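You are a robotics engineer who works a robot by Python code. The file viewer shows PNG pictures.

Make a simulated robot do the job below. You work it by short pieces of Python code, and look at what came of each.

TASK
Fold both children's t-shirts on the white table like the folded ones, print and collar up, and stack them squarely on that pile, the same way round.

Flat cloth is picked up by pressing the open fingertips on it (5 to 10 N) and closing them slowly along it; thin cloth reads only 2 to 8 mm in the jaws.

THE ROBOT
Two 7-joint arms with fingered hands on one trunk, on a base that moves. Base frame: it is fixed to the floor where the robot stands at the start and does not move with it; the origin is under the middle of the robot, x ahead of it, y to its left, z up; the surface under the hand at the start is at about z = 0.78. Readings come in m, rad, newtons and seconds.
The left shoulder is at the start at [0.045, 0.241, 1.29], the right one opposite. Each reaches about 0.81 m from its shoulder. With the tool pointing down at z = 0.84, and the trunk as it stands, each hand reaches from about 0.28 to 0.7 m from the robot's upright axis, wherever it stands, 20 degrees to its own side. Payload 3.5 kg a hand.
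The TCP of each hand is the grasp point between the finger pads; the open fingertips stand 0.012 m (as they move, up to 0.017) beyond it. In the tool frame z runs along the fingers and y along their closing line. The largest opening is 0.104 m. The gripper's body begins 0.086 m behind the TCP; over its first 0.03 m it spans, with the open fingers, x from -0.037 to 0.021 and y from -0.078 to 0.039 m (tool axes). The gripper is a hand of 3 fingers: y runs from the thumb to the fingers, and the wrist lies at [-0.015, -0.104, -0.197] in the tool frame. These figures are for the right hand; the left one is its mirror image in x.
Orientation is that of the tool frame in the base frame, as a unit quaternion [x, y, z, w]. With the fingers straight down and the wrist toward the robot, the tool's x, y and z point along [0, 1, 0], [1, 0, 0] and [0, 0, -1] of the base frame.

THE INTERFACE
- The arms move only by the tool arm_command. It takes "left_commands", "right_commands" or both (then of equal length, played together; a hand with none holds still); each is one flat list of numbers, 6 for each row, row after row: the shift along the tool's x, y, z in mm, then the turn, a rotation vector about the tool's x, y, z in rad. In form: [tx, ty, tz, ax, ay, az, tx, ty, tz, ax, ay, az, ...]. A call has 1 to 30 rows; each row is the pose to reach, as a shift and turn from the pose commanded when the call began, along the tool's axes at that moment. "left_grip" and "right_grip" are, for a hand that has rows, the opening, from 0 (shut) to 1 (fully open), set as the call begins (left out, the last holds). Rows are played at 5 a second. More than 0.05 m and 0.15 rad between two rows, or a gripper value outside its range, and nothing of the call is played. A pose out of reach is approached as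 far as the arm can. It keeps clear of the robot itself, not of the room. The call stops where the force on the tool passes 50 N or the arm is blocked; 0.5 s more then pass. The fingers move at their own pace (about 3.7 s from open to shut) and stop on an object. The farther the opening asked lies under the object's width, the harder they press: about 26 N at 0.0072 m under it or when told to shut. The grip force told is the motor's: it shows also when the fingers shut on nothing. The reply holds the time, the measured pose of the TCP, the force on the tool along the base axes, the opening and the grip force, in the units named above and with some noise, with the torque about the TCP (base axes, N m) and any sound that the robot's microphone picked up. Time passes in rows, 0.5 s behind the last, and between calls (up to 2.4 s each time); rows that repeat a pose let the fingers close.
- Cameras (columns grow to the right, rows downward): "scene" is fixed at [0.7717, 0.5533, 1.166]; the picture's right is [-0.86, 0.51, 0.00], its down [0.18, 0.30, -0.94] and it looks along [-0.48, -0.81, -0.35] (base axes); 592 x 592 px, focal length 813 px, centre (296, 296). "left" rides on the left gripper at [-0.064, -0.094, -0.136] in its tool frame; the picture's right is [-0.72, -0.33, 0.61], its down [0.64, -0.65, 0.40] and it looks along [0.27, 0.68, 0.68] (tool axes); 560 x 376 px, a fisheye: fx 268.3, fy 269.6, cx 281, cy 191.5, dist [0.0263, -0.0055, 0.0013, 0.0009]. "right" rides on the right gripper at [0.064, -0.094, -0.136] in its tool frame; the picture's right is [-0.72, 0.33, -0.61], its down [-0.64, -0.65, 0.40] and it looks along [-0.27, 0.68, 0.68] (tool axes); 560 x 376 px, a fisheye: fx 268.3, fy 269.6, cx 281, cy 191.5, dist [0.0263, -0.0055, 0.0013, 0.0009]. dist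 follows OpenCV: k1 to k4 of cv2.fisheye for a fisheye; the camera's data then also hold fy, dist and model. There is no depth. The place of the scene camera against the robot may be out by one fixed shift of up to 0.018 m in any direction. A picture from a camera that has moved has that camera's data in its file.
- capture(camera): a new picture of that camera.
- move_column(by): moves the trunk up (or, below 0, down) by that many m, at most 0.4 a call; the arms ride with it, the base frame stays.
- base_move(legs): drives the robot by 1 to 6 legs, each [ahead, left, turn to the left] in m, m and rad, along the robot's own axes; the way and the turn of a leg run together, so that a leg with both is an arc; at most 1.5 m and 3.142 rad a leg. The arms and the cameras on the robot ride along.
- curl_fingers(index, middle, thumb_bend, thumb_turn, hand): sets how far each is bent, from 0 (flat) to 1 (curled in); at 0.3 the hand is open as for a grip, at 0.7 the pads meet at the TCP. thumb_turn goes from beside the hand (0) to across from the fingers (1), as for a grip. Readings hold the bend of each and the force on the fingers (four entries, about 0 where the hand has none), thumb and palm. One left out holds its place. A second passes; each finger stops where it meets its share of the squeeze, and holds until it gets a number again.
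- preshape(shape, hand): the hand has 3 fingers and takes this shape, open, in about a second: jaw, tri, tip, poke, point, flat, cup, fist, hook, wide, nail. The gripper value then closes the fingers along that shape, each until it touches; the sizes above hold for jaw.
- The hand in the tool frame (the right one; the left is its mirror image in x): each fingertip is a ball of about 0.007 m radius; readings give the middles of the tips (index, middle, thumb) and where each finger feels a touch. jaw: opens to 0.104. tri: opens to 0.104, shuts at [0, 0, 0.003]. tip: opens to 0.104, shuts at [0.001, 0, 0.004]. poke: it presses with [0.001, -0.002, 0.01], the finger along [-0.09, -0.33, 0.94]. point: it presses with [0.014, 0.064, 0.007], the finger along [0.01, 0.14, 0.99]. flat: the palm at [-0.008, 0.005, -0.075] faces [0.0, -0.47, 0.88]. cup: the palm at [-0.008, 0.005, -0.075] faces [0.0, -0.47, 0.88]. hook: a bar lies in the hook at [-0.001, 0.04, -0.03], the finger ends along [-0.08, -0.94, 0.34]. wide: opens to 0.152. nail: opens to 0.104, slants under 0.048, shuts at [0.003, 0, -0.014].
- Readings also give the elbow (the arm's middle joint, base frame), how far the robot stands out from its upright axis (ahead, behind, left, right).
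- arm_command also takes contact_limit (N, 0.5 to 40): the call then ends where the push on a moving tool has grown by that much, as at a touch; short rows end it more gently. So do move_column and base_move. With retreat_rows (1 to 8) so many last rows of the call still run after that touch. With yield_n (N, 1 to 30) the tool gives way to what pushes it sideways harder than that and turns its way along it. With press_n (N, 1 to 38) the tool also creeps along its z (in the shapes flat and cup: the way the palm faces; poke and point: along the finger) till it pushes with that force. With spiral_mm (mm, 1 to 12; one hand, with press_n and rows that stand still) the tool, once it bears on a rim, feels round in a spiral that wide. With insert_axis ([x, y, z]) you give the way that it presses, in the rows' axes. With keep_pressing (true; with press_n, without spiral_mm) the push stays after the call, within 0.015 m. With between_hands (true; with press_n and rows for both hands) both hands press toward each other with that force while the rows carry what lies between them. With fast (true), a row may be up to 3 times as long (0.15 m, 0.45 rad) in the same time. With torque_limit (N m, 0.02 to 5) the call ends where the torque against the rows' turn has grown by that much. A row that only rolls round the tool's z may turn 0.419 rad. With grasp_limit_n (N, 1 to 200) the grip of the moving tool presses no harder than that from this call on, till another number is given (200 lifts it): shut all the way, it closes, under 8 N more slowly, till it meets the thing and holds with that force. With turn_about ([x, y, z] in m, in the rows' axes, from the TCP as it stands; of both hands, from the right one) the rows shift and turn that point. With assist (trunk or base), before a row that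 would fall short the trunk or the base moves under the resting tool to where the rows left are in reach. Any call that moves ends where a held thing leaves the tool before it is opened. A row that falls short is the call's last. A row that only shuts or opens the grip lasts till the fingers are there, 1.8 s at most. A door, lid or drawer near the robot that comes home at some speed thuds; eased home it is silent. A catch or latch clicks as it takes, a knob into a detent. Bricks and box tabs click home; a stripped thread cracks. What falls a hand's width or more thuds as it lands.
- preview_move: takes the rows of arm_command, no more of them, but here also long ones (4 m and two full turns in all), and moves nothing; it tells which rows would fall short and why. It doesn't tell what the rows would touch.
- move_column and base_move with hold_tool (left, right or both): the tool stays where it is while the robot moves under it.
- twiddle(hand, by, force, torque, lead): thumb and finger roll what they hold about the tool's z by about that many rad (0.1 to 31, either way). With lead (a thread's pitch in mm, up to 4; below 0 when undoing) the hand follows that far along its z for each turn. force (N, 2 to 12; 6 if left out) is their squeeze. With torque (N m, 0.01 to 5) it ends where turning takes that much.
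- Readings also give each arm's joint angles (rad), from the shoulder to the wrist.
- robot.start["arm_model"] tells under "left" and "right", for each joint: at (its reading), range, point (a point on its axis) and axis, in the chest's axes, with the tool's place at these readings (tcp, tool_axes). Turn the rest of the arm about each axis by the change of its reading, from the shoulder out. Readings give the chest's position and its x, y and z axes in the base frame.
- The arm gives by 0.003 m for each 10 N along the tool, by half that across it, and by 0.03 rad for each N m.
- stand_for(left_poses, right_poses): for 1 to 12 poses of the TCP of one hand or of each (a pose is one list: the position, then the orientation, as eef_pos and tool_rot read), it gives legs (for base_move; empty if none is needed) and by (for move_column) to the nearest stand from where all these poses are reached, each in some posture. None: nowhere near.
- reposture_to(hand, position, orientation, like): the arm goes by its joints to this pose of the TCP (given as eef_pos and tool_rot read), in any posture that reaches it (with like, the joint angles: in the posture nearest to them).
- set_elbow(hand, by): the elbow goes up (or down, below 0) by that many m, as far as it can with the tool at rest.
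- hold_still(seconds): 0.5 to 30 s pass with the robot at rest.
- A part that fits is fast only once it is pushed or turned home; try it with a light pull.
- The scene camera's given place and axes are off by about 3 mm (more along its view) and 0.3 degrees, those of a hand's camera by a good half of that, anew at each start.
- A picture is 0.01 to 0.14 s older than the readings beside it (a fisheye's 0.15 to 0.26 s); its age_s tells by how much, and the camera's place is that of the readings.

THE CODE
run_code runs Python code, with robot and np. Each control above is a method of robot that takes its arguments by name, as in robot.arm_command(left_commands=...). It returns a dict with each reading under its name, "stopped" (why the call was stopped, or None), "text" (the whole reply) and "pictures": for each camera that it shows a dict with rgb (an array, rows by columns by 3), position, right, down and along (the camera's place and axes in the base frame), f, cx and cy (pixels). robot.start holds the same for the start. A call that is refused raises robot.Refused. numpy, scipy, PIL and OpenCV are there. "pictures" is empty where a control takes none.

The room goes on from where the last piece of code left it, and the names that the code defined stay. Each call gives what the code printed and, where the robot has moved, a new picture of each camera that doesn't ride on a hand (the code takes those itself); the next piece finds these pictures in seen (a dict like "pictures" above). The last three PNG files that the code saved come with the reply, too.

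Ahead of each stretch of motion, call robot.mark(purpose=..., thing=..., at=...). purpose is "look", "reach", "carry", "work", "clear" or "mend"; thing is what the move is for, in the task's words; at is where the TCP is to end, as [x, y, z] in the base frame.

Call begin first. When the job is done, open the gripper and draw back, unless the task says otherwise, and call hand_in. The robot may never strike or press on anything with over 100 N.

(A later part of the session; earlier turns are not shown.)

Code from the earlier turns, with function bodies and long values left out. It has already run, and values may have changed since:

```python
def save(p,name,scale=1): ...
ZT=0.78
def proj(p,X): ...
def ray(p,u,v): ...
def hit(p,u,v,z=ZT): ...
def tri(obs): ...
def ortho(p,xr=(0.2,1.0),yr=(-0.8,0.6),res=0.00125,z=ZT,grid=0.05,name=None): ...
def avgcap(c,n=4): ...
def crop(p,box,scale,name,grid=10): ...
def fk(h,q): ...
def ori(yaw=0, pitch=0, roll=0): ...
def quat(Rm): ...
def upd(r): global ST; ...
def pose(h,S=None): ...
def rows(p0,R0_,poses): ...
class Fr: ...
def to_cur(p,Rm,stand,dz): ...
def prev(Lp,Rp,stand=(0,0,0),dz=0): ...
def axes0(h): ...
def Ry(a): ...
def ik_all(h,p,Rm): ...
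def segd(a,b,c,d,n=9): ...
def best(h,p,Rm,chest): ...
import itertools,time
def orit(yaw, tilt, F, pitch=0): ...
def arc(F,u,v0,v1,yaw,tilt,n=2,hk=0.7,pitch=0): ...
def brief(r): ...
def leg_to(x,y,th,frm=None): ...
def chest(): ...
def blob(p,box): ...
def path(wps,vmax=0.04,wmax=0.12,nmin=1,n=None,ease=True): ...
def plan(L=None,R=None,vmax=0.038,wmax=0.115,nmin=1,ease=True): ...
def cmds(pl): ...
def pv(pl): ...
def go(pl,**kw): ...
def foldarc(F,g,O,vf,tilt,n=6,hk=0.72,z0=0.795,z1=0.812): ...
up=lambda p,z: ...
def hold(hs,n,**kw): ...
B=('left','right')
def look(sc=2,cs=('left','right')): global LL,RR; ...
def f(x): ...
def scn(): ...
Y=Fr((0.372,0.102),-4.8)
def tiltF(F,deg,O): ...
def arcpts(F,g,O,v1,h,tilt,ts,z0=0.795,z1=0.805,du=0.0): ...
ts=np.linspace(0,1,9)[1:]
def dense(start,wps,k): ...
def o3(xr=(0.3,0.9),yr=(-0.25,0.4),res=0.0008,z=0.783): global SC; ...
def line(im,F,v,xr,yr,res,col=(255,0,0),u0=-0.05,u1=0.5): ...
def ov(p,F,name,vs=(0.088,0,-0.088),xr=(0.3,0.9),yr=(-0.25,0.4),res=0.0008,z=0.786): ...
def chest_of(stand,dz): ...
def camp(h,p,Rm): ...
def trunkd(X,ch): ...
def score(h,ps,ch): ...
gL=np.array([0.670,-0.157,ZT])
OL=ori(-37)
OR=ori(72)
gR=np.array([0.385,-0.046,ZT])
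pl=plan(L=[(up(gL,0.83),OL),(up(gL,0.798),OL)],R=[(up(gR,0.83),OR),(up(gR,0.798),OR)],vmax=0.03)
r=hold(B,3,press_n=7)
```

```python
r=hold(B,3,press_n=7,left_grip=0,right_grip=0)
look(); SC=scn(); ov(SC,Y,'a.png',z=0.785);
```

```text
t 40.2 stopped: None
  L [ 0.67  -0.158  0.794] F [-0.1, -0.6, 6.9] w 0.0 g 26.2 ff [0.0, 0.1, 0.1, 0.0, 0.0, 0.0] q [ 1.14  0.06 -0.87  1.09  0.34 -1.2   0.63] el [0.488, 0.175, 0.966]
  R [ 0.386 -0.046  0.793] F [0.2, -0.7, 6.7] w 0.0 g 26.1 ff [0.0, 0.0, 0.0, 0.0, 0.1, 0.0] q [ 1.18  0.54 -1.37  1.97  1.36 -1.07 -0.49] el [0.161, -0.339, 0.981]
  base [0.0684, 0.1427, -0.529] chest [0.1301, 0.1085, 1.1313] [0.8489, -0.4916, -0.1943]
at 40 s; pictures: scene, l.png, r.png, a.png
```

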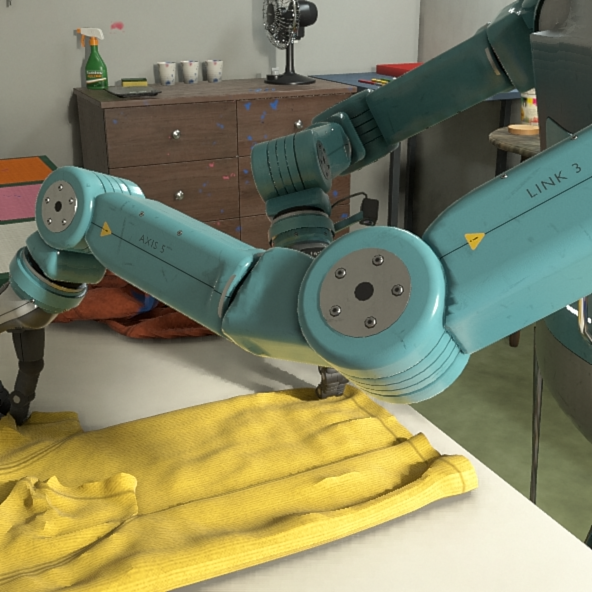

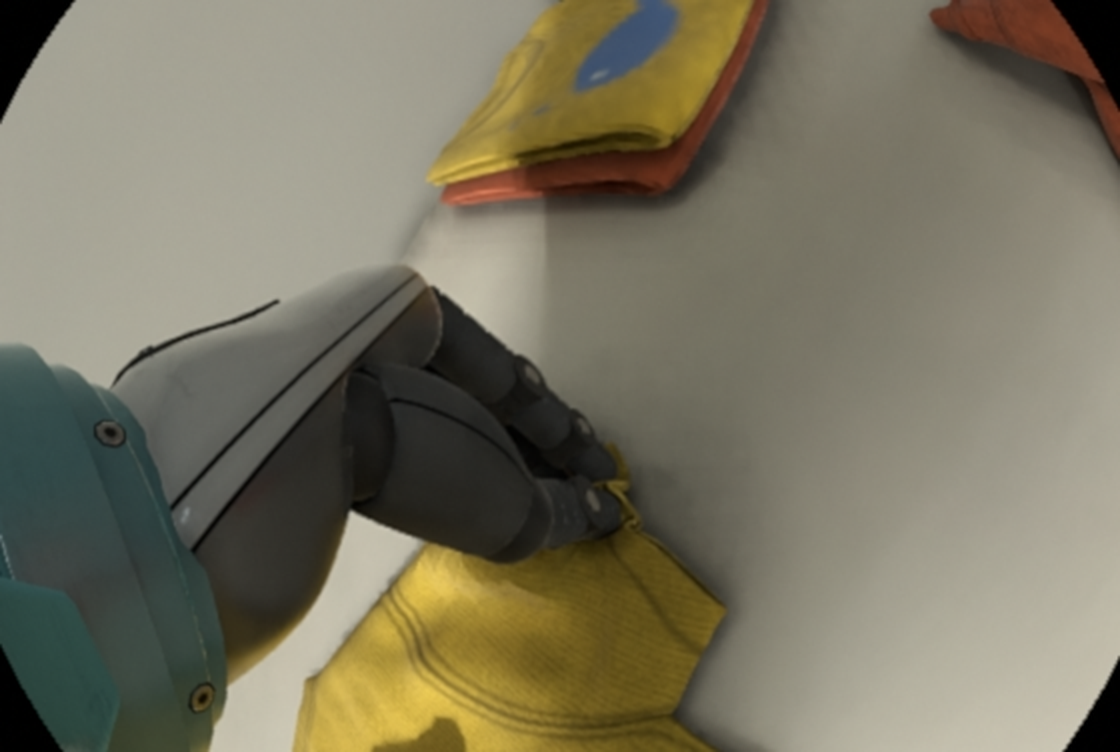

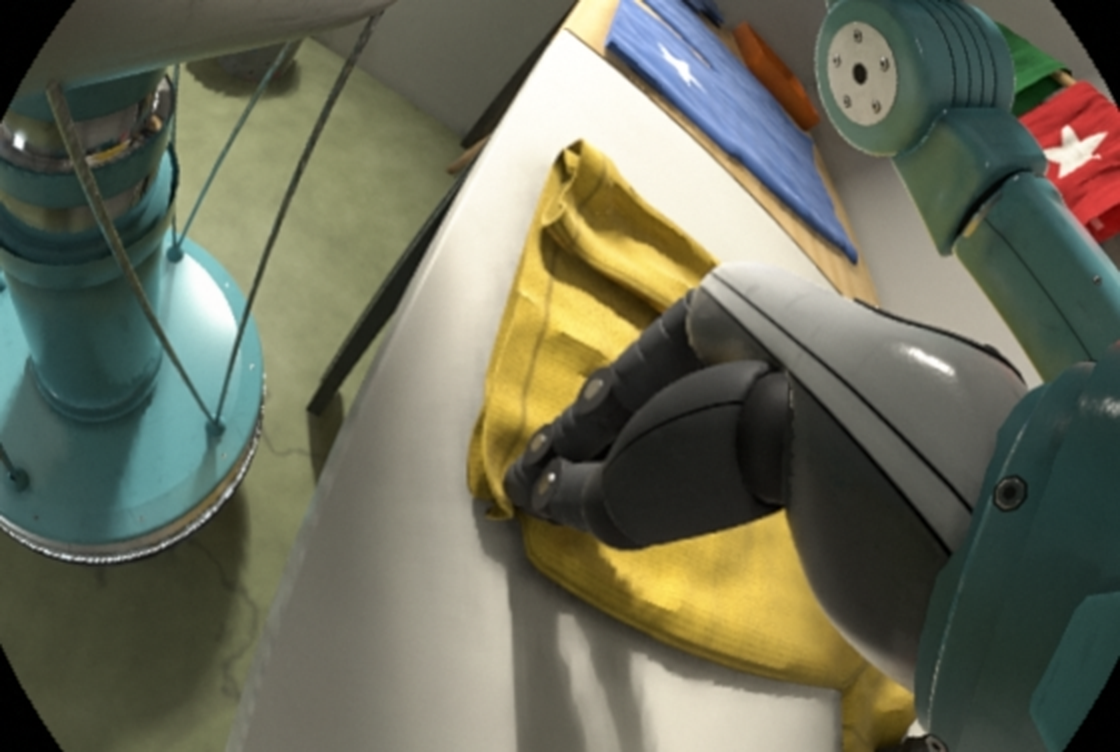

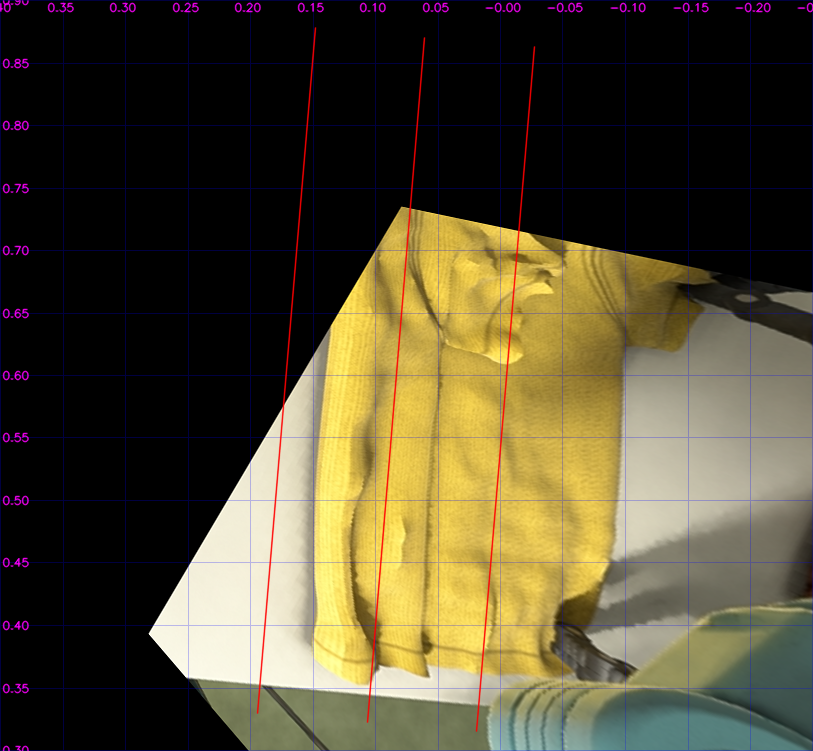

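```python
Y=Fr((0.365,0.084),-4.8); print(Y.inv(gL),Y.inv(gR))
AL=arcpts(Y,gL,OL,0.022,0.10,-55,ts,z1=0.81); AR=arcpts(Y,gR,OR,-0.060,0.045,-25,ts,z1=0.803)
pl={'left':dense(pose('left'),AL,2.25),'right':dense(pose('right'),AR,2.25)}
pv(pl)
robot.mark(purpose='work',thing='yellow t-shirt, fold the right side in',at=AL[-1][0].tolist())
r=go(pl)
look(); SC=scn(); ov(SC,Y,'a.png',z=0.788,vs=(0.075,-0.1));
```

```text
[ 0.324 -0.215] [ 0.031 -0.128]
every row is in reach
t 44.4 stopped: None
  L [0.689 0.08  0.807] F [2.2, -0.5, -0.3] w 0.0 g 25.4 ff [0.0, 0.0, 0.0, 0.1, 0.0, 0.1] q [ 0.25  0.69 -0.18  1.62  1.82 -0.45 -0.39] el [0.399, 0.449, 0.894]
  R [0.39  0.021 0.8  ] F [0.6, 0.2, 0.0] w 0.0 g 3.5 ff [0.0, 0.0, 0.1, 0.0, 0.0, 0.0] q [ 1.36  0.08 -1.57  1.89  1.08 -1.44 -0.02] el [0.27, -0.246, 1.009]
  base [0.0684, 0.1427, -0.529] chest [0.1307, 0.1082, 1.1315] [0.8488, -0.4915, -0.1948]
  >> ["left joints allow a turn about the tool's z of: [1.745, 0.0]", "right joints allow a turn about the tool's z of: [0.349, -1.571]"]
at 45 s; pictures: scene, l.png, r.png, a.png
```

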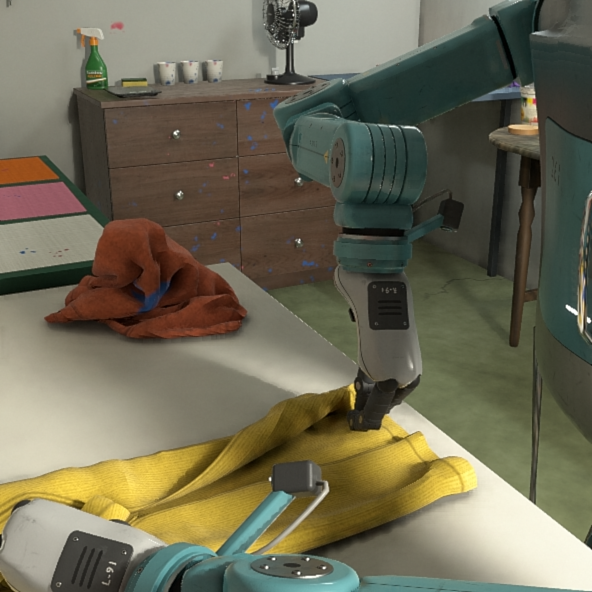

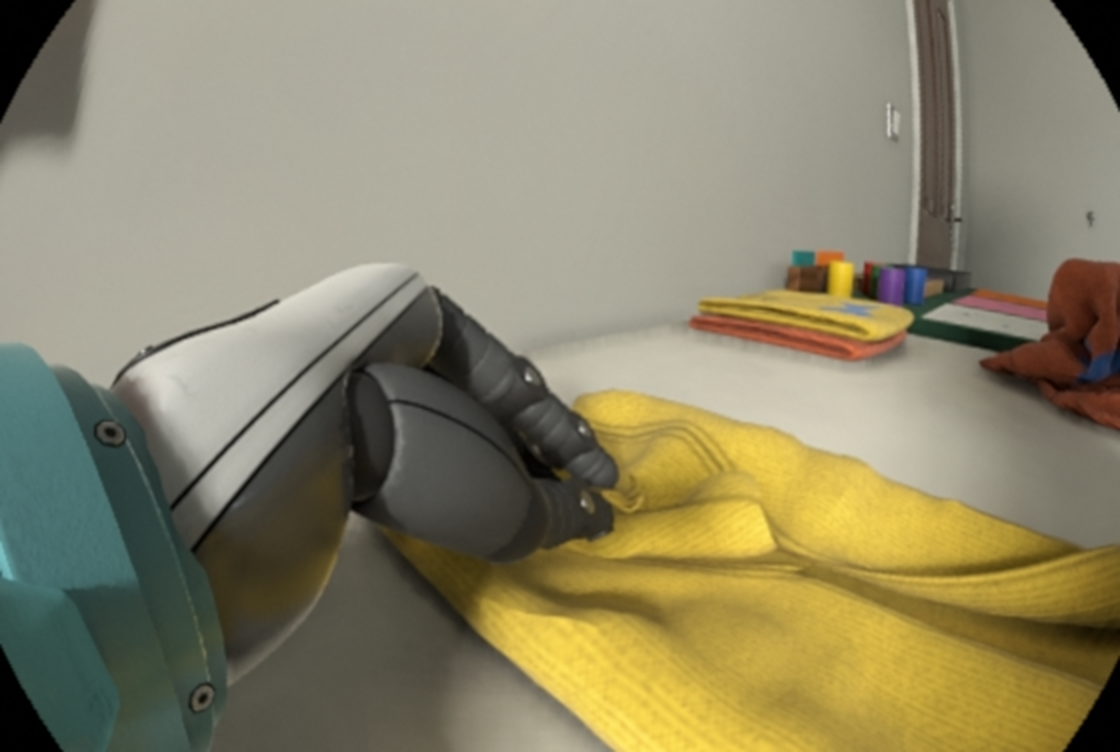

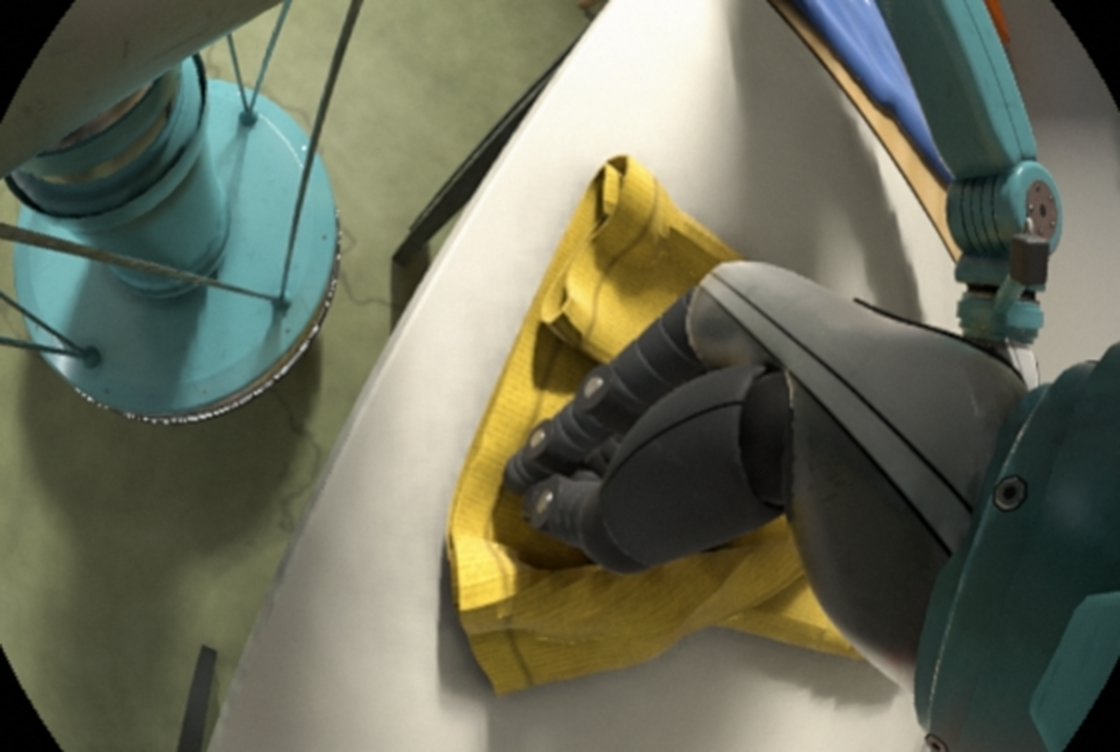

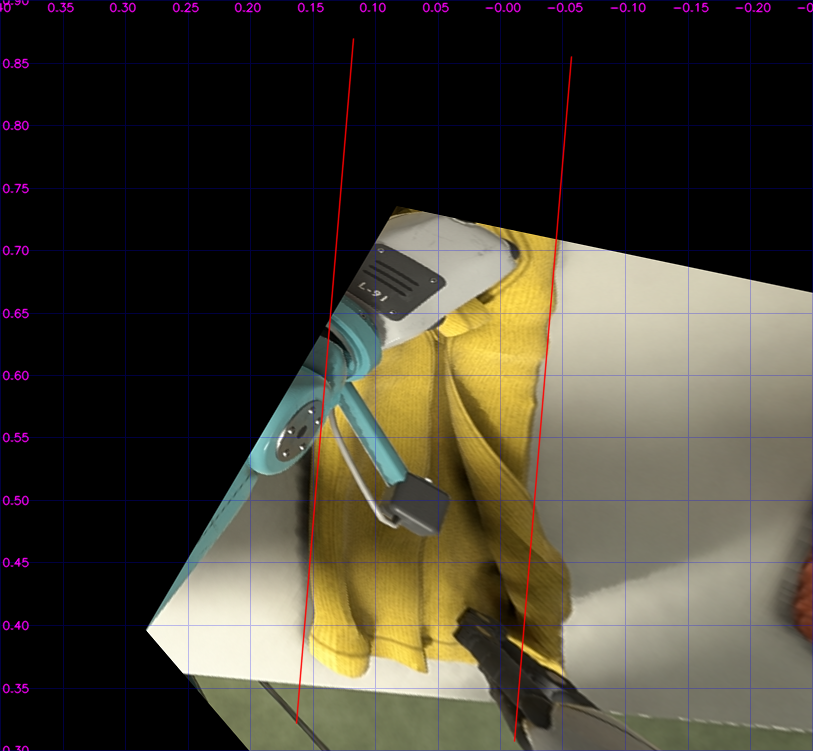

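```python
crop(SC,(200,370,420,490),5,'a.png');crop(RR,(210,240,440,360),5,'b.png')
for z in (0.79,0.80,0.81,0.82,0.83): print(z,Y.inv(hit(RR,249,346,z)),proj(SC,hit(RR,249,346,z)),Y.inv(hit(RR,231,304,z)))
```

```text
0.79 [ 0.053 -0.135] [311.646 390.69 ] [ 0.026 -0.109]
0.8 [ 0.047 -0.131] [319.293 381.897] [ 0.021 -0.106]
0.81 [ 0.04  -0.127] [327.017 373.015] [ 0.016 -0.104]
0.82 [ 0.034 -0.124] [334.819 364.043] [ 0.011 -0.102]
0.83 [ 0.027 -0.12 ] [342.7  354.98] [ 0.007 -0.1  ]
at 45 s; pictures: a.png, b.png
```

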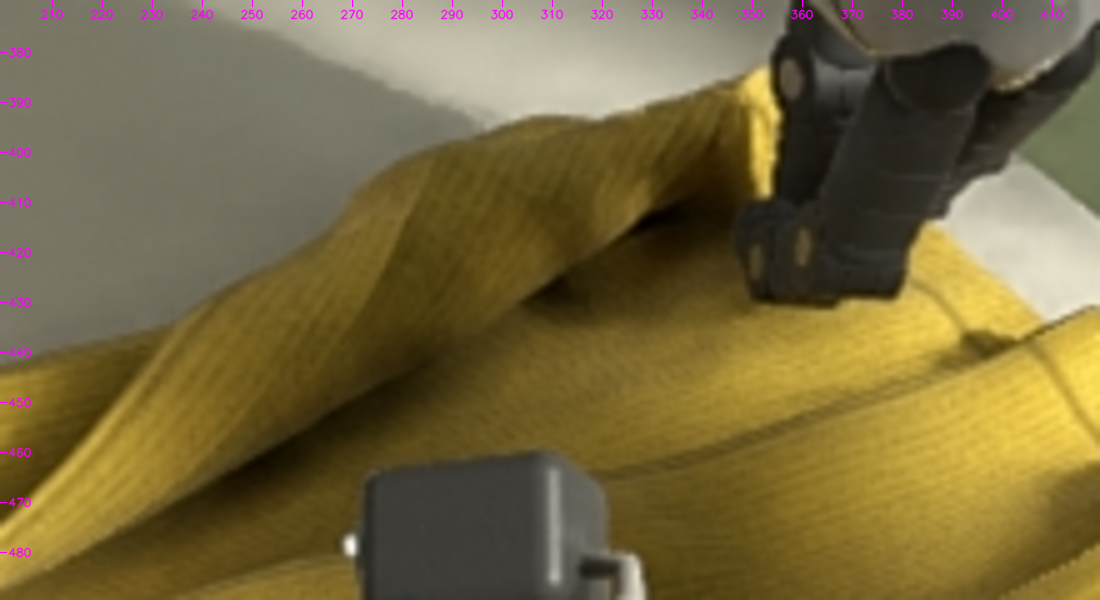

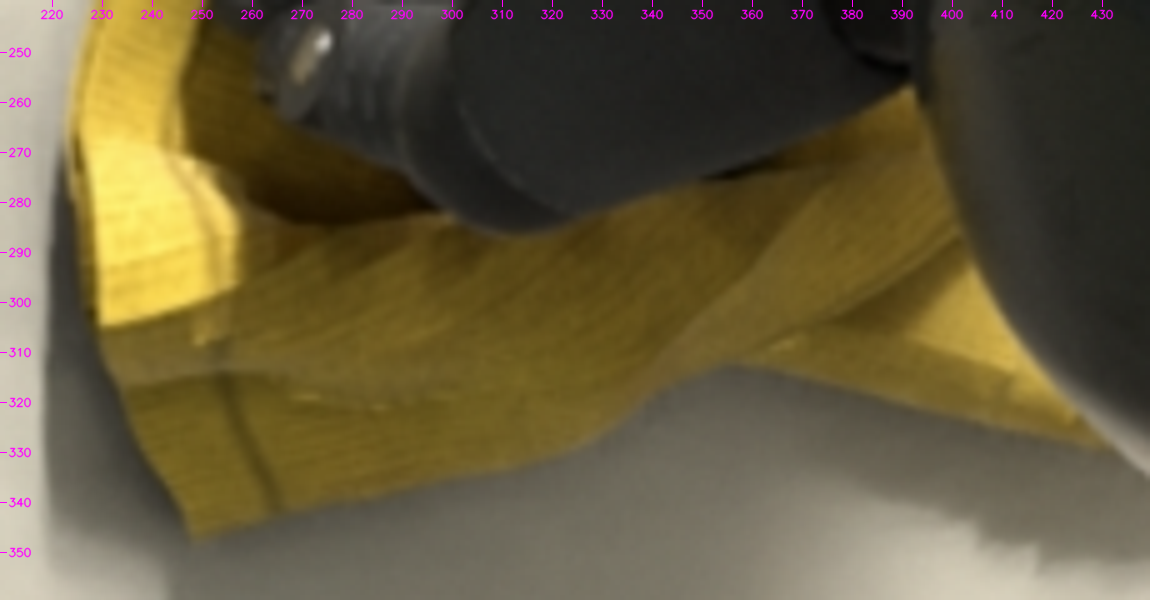

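```python
O2=ori(80,25)
Rw=[(Y(0.04,-0.065,0.845),ori(75,-10)),(Y(0.07,-0.13,0.85),ori(78,10)),(Y(0.085,-0.175,0.82),O2),(Y(0.085,-0.165,0.797),O2)]
pl=plan(R=Rw,vmax=0.028)
sR=dense(pl['right'][-1],[(Y(0.08,-0.135,0.798),O2),(Y(0.07,-0.11,0.808),O2),(Y(0.055,-0.085,0.815),O2)],3)
pl['right']+=sR; print(len(pl['right'])); pv(pl)
robot.mark(purpose='mend',thing='yellow t-shirt, right hem corner that slipped',at=Y(0.05,-0.02,0.805).tolist())
r=go(pl,right_grip=0.05)
look(cs=('right',))
```

```text
19
every row is in reach
t 48.8 stopped: None
  L [0.689 0.08  0.808] F [2.0, -0.6, -0.3] w 0.0 g 25.8 ff [0.1, 0.0, 0.0, 0.0, 0.1, 0.1] q [ 0.26  0.7  -0.18  1.62  1.82 -0.45 -0.39] el [0.4, 0.45, 0.894]
  R [ 0.412 -0.005  0.815] F [0.5, 0.6, 0.2] w 0.0012 g 0.1 ff [0.1, 0.1, 0.1, 0.0, 0.1, 0.0] q [ 0.97  0.47 -1.13  1.75  1.78 -1.02 -1.06] el [0.148, -0.311, 0.935]
  base [0.0684, 0.1427, -0.529] chest [0.131, 0.1082, 1.1308] [0.8487, -0.4914, -0.1955]
  >> ["right joints allow a turn about the tool's z of: [2.269, -2.618]"]
at 49 s; pictures: scene, r.png
```

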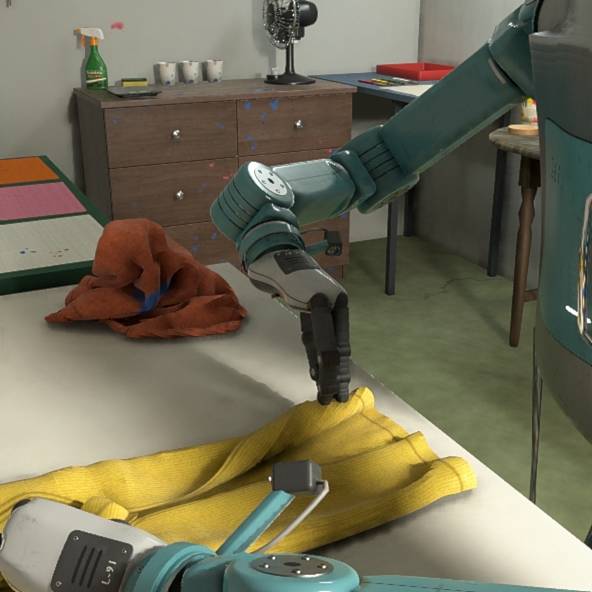

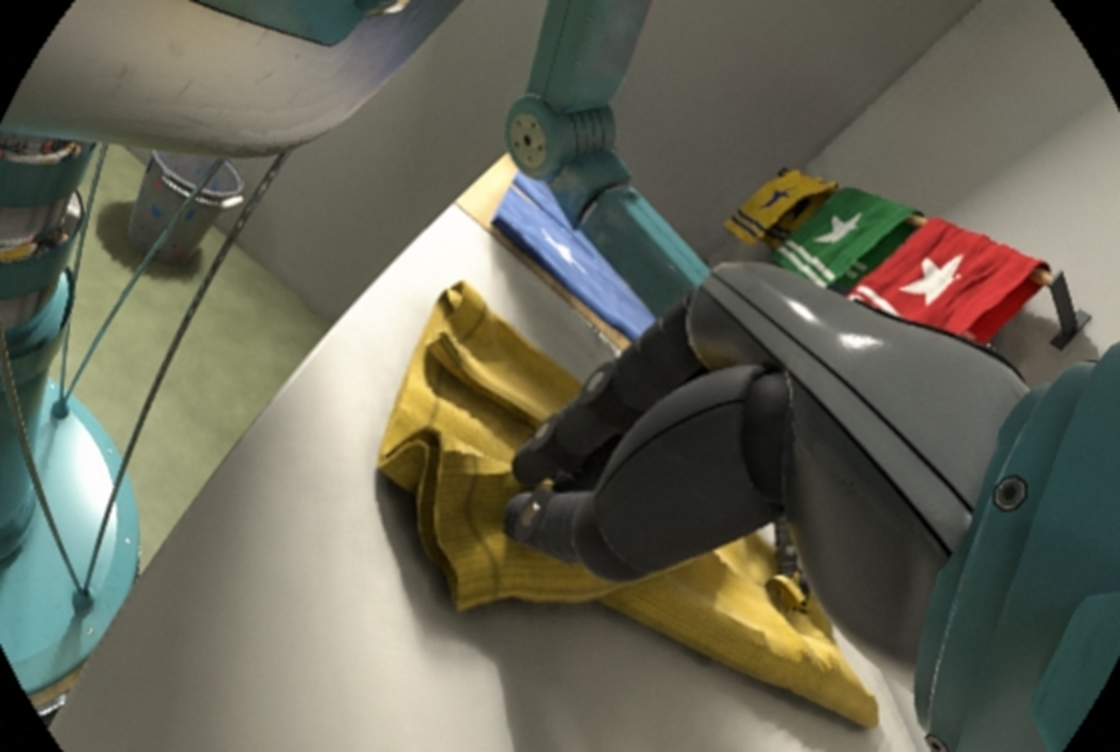

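```python
SC=scn();crop(SC,(160,370,420,510),4,'a.png');crop(RR,(180,200,450,370),4,'b.png');crop(LL,(340,220,560,376),5,'c.png')
for uv in [(229,304),(265,301),(300,299),(340,319),(380,337)]:
  print(uv,[ (z,np.round(Y.inv(hit(RR,*uv,z)),3).tolist(),np.round(proj(SC,hit(RR,*uv,z))).tolist()) for z in (0.785,0.795,0.805)])
```

```text
(229, 304) [(0.785, [0.047, -0.121], [323.0, 400.0]), (0.795, [0.041, -0.13], [325.0, 386.0]), (0.805, [0.035, -0.139], [326.0, 372.0])]
(265, 301) [(0.785, [0.076, -0.103], [306.0, 414.0]), (0.795, [0.067, -0.114], [309.0, 398.0]), (0.805, [0.058, -0.124], [312.0, 383.0])]
(300, 299) [(0.785, [0.113, -0.081], [279.0, 433.0]), (0.795, [0.101, -0.094], [285.0, 415.0]), (0.805, [0.089, -0.106], [291.0, 397.0])]
(340, 319) [(0.785, [0.168, -0.078], [224.0, 449.0]), (0.795, [0.151, -0.091], [236.0, 428.0]), (0.805, [0.134, -0.104], [248.0, 408.0])]
(380, 337) [(0.785, [0.245, -0.073], [139.0, 473.0]), (0.795, [0.222, -0.087], [162.0, 448.0]), (0.805, [0.198, -0.1], [183.0, 425.0])]
at 49 s; pictures: a.png, b.png, c.png
```

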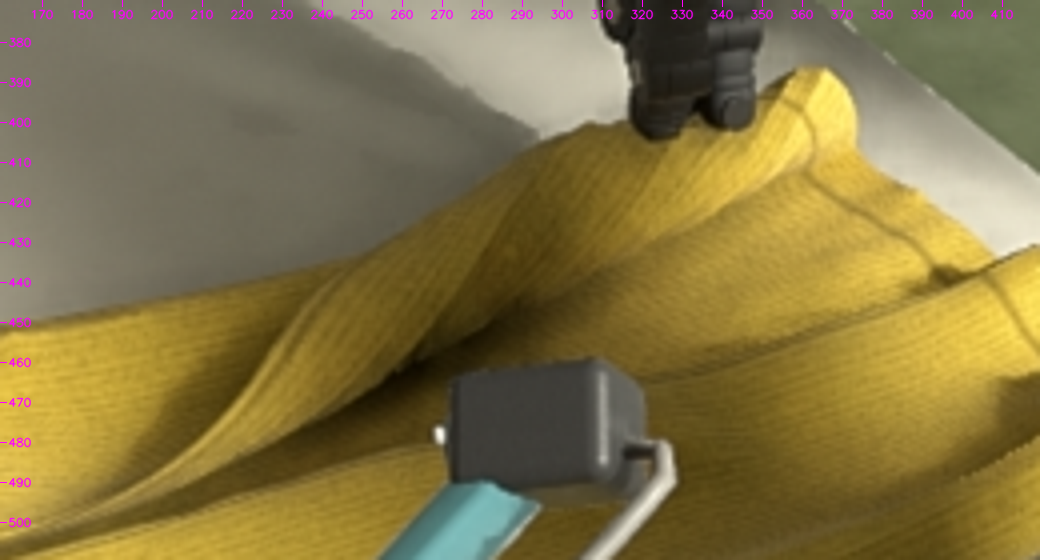

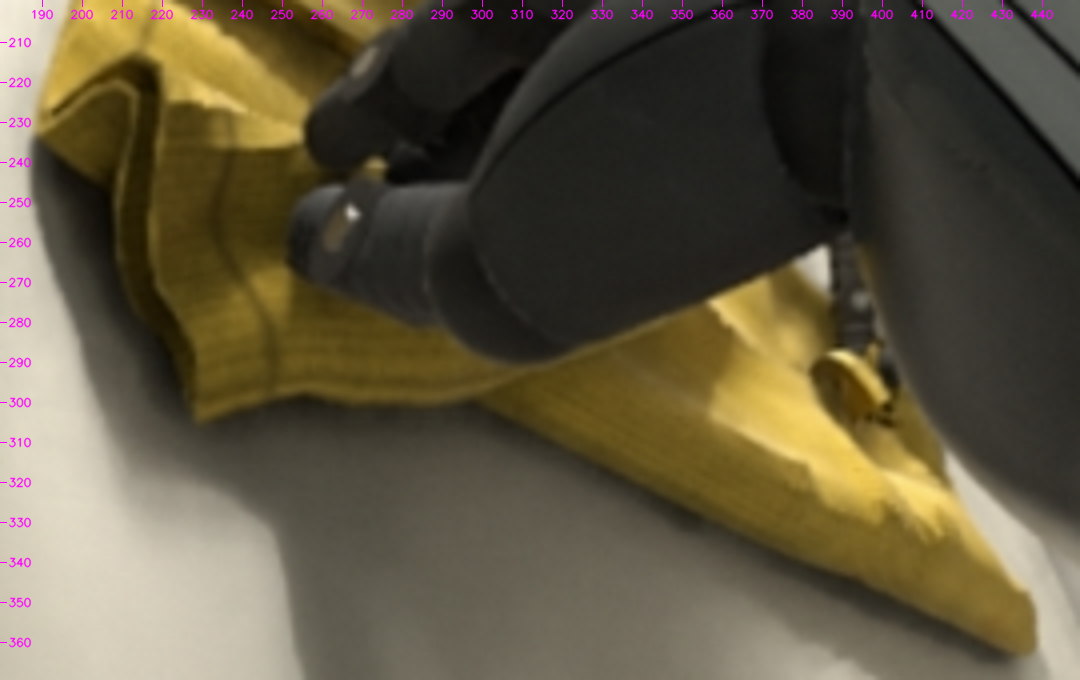

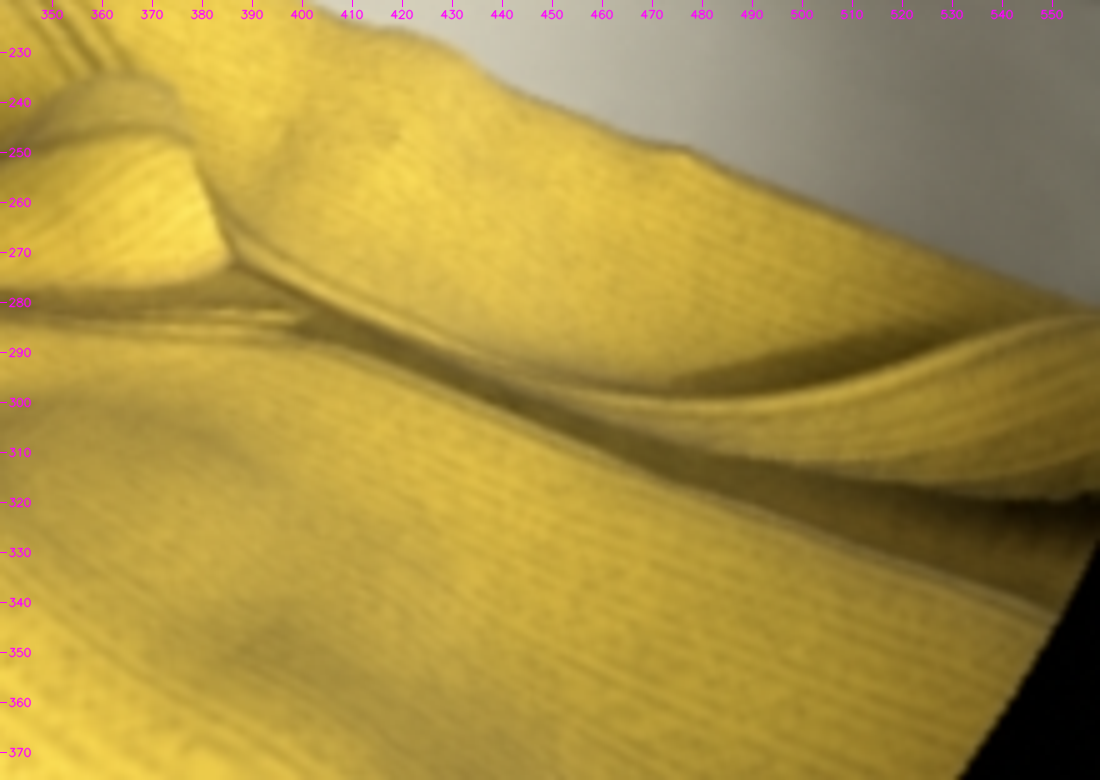

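```python
O2=ori(115,25)
Rw=[(Y(0.09,-0.09,0.845),ori(90,25)),(Y(0.17,-0.085,0.84),ori(110,25)),(Y(0.185,-0.078,0.803),O2)]
pl=plan(R=Rw,vmax=0.028)
sR=dense(pl['right'][-1],[(Y(0.155,-0.074,0.800),O2),(Y(0.125,-0.068,0.800),O2),(Y(0.095,-0.06,0.801),O2)],3)
pl['right']+=sR; print(len(pl['right'])); pv(pl)
r=go(pl)
look(cs=('right',))
```

```text
17
right hand would fall short: row 6, 7, 8, 9, 10, 11, 12, 13 (row 6: the arm is stretched; short by 0.012 m and 0.07 rad; another posture of the arm reaches the last pose; with assist the robot looks for a place from which the rows are in reach)
t 50.9 stopped: None
  L [0.689 0.08  0.808] F [1.8, -0.4, -0.5] w 0.0 g 26.2 ff [0.0, 0.0, 0.1, 0.0, 0.0, 0.1] q [ 0.26  0.7  -0.18  1.62  1.82 -0.45 -0.39] el [0.4, 0.45, 0.895]
  R [ 0.518 -0.015  0.842] F [-0.8, 0.6, 0.5] w 0.0012 g 0.2 ff [0.1, 0.1, 0.0, 0.0, 0.0, 0.0] q [ 1.42 -0.22 -1.23  0.36  2.11 -1.7  -1.85] el [0.311, -0.168, 1.038]
  base [0.0685, 0.1427, -0.529] chest [0.1309, 0.1084, 1.1312] [0.8488, -0.4915, -0.1951]
  >> ['right hand out of reach, approached as far as the arm can: row 6 (row 6: the arm is stretched; short by 0.012 m and 0.07 rad)', "right joints allow a turn about the tool's z of: [3.84, 0.0]"]
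at 51 s; pictures: scene, r.png
```

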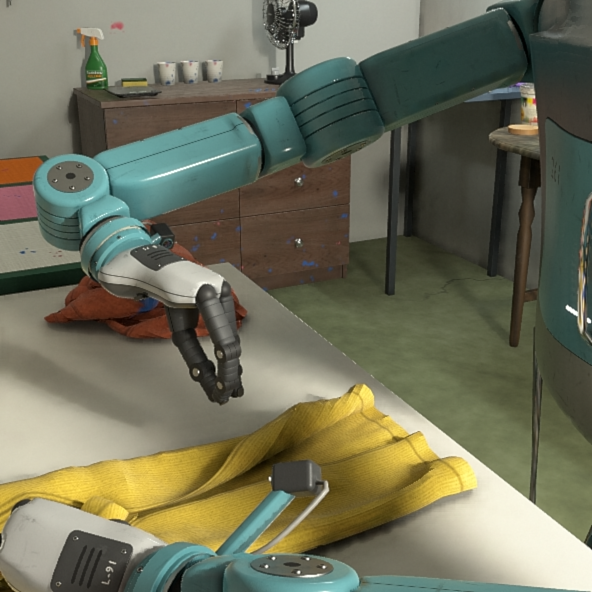

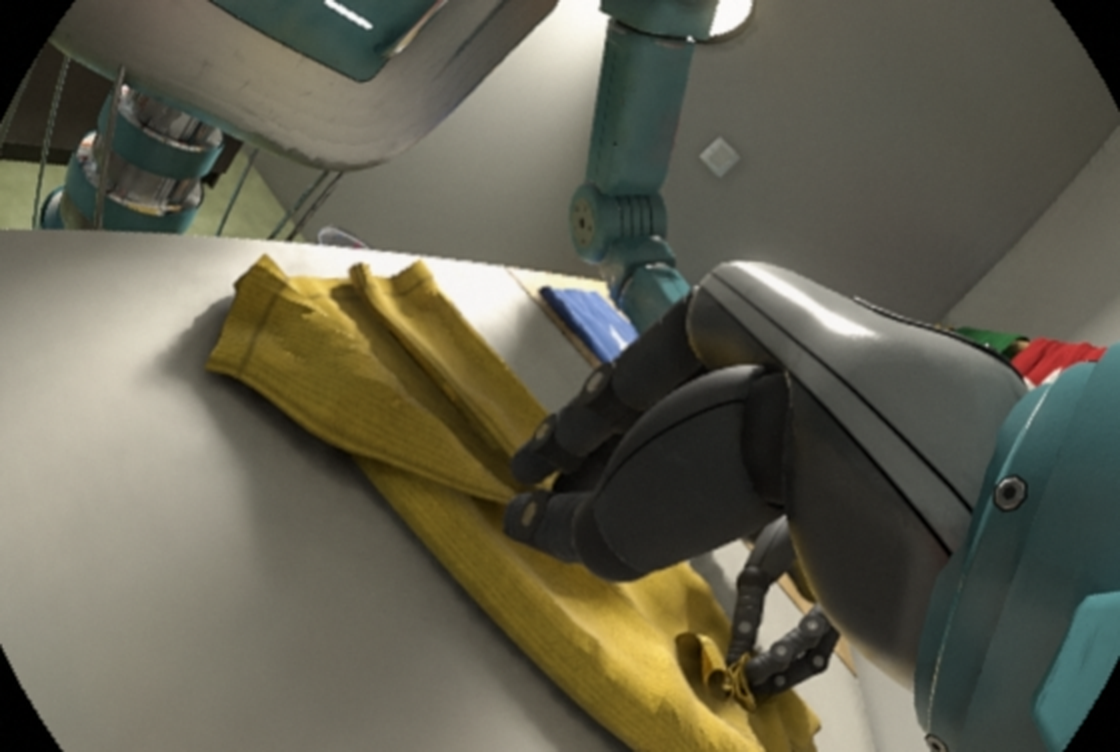

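```python
def pv(pl,quiet=False):
    t=robot.preview_move(**cmds(pl))['text']; ok='fall short' not in t
    if not(ok and quiet): print('\n'.join(l for l in t.split('\n') if 'fingertips' not in l))
    return ok
def go(pl,force=False,**kw):
    if not force and not pv(pl,True): raise RuntimeError('preview failed, nothing moved')
    r=upd(robot.arm_command(**cmds(pl),**kw)); brief(r)
    ex=[l for l in r['text'].split('\n') if not any(l.startswith(k) for k in ('time_s','left_','right_','trunk travel','robot x','stands out','chest ','left joints','right joints'))]
    if ex: print('  >>',ex)
    return r
SC=scn()
def curve_tri(p1,pts1,p2,poly2):
    poly2=np.array(poly2,float); D=np.concatenate([np.linspace(a,b,30) for a,b in zip(poly2[:-1],poly2[1:])])
    out=[]
    for uv in pts1:
        c=[tri([(p1,*uv),(p2,*d)]) for d in D]; X,e=min(c,key=lambda t:t[1][0]); out.append((X,e[0]))
    return out
for X,e in curve_tri(RR,[(250,250),(235,247),(215,240),(195,234),(178,228),(160,218)],SC,[(170,500),(198,488),(218,472),(232,452),(245,436),(270,420),(292,406),(308,400)]): print(X,Y.inv(X),round(e,4))
print(Y.inv(hit(RR,104,185,0.783)),Y.inv(hit(RR,180,232,0.783)),Y.inv(hit(RR,230,296,0.785)),Y.inv(hit(RR,290,365,0.785)))
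crop(RR,(90,120,300,300),5,'a.png')
```

```text
[0.514 0.015 0.808] [ 0.154 -0.056] 0.0002
[0.503 0.007 0.805] [ 0.144 -0.065] 0.0002
[ 0.489 -0.002  0.802] [ 0.131 -0.076] 0.0002
[ 0.476 -0.012  0.798] [ 0.119 -0.086] 0.0001
[ 0.465 -0.019  0.796] [ 0.109 -0.095] 0.0001
[ 0.452 -0.026  0.795] [ 0.096 -0.103] 0.0001
[ 0.051 -0.121] [ 0.108 -0.081] [ 0.171 -0.085] [ 0.243 -0.09 ]
at 51 s; pictures: a.png
```

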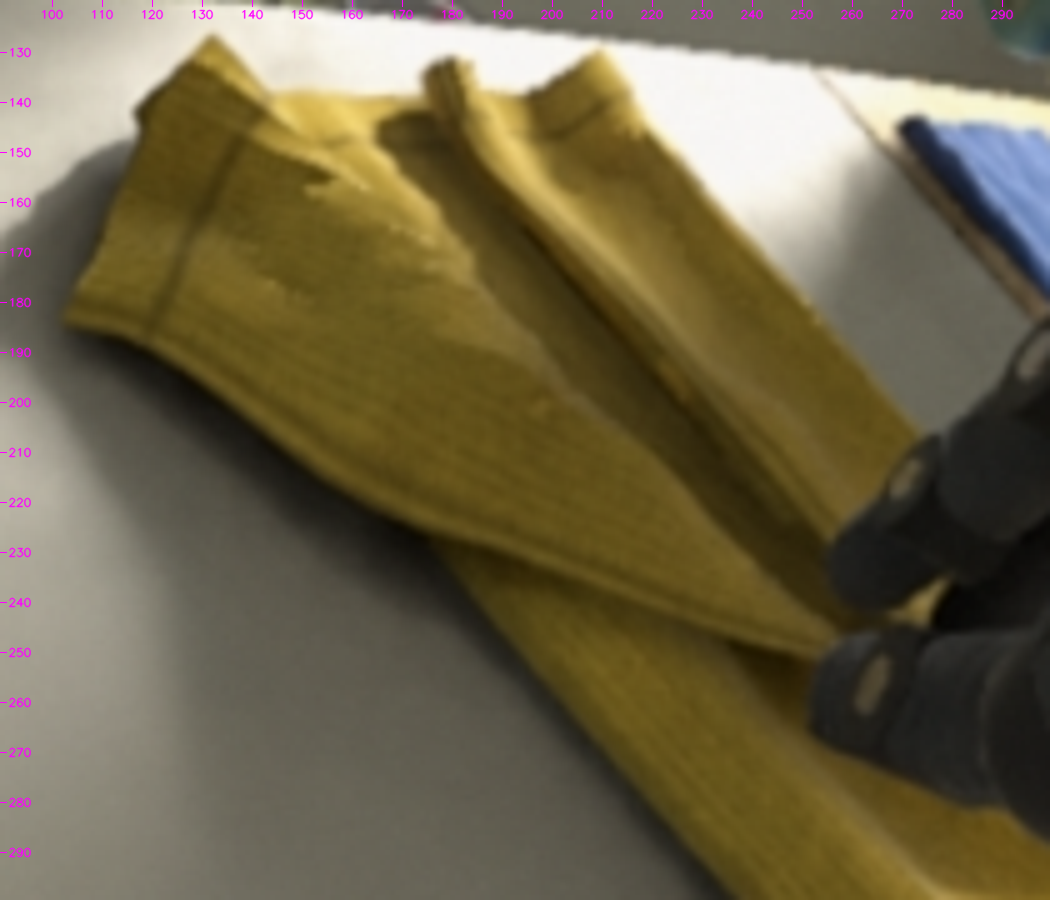

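```python
O2=ori(80,12)
Rw=[(Y(0.18,-0.075,0.835),ori(88,16)),(Y(0.195,-0.066,0.815),O2),(Y(0.19,-0.064,0.801),O2)]
pl=plan(R=Rw,vmax=0.025)
sR=dense(pl['right'][-1],[(Y(0.16,-0.063,0.799),O2),(Y(0.13,-0.062,0.800),O2),(Y(0.10,-0.058,0.801),O2)],3)
pl['right']+=sR; print(len(pl['right']))
r=go(pl)
look(cs=('right',))
```

```text
15
t 54.4 stopped: None
  L [0.689 0.08  0.807] F [1.7, 0.0, -0.4] w 0.0 g 25.2 ff [0.0, 0.1, 0.0, 0.0, 0.0, 0.0] q [ 0.26  0.7  -0.18  1.62  1.82 -0.45 -0.39] el [0.4, 0.449, 0.894]
  R [0.459 0.018 0.8  ] F [0.6, 0.5, 0.0] w 0.0021 g 0.1 ff [0.1, 0.1, 0.1, 0.1, 0.1, 0.1] q [ 1.28  0.29 -1.46  1.57  1.73 -0.91 -0.88] el [0.227, -0.294, 0.992]
  base [0.0684, 0.1427, -0.529] chest [0.131, 0.1083, 1.1311] [0.8487, -0.4914, -0.1952]
at 55 s; pictures: scene, r.png
```

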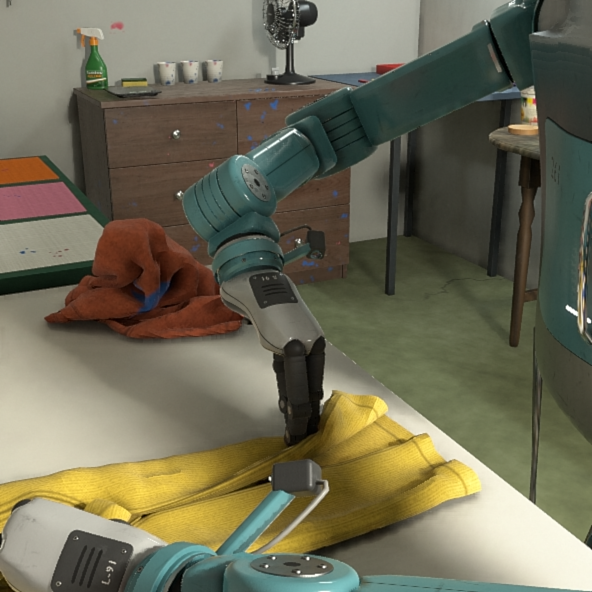

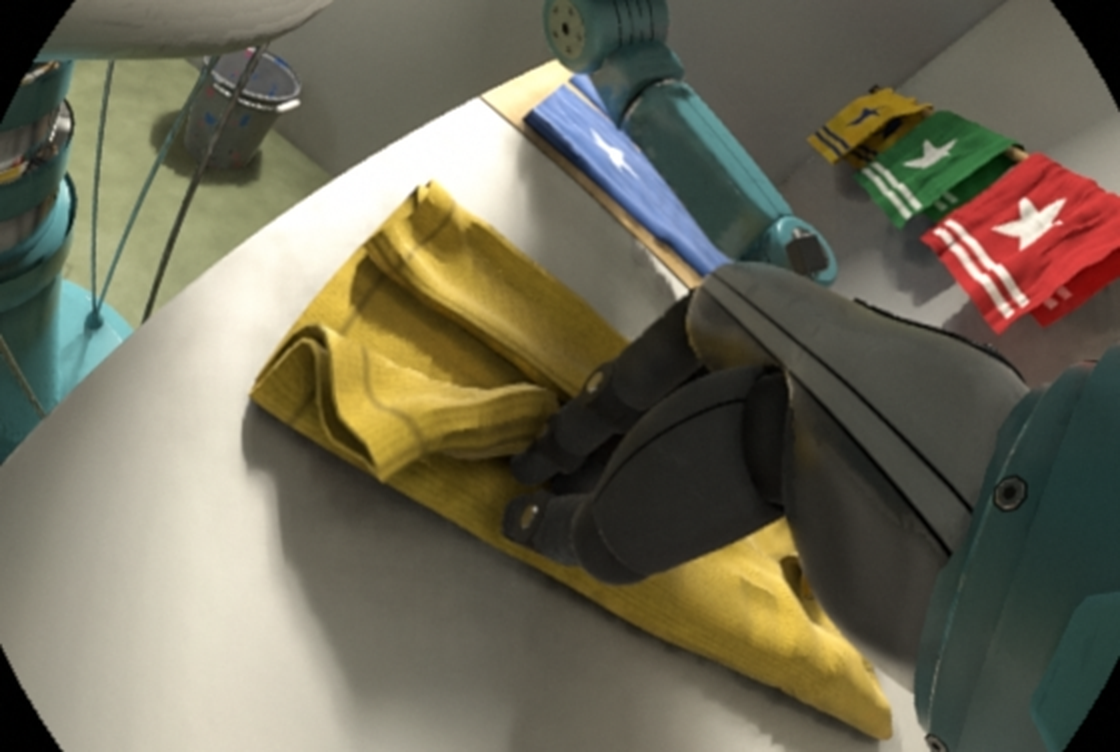

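```python
sR=dense(pose('right'),[(Y(0.075,-0.06,0.808),O2),(Y(0.05,-0.056,0.811),O2),(Y(0.033,-0.04,0.811),O2),(Y(0.028,-0.015,0.807),O2),(Y(0.028,0.005,0.808),O2),(Y(0.04,0.012,0.84),O2),(Y(0.06,-0.01,0.88),ori(72,5))],2.5)
r=go({'right':sR})
look(cs=('right',)); SC=scn(); ov(SC,Y,'a.png',z=0.79,vs=(0.075,-0.1)); ov(RR,Y,'b.png',z=0.786,vs=(0.075,-0.1));
```

```text
t 60.7 stopped: None
  L [0.689 0.08  0.807] F [1.9, 0.0, -0.3] w 0.0 g 26.0 ff [0.1, 0.0, 0.1, 0.0, 0.1, 0.0] q [ 0.26  0.7  -0.18  1.62  1.82 -0.45 -0.39] el [0.399, 0.449, 0.895]
  R [0.424 0.069 0.88 ] F [-0.1, 0.3, -0.4] w 0.0021 g 0.2 ff [0.0, 0.0, 0.0, 0.1, 0.0, 0.1] q [ 1.48  0.23 -1.48  1.91  1.41 -0.95 -0.15] el [0.257, -0.289, 1.045]
  base [0.0684, 0.1427, -0.529] chest [0.1308, 0.1083, 1.1314] [0.8488, -0.4915, -0.1949]
at 61 s; pictures: scene, r.png, a.png, b.png
```

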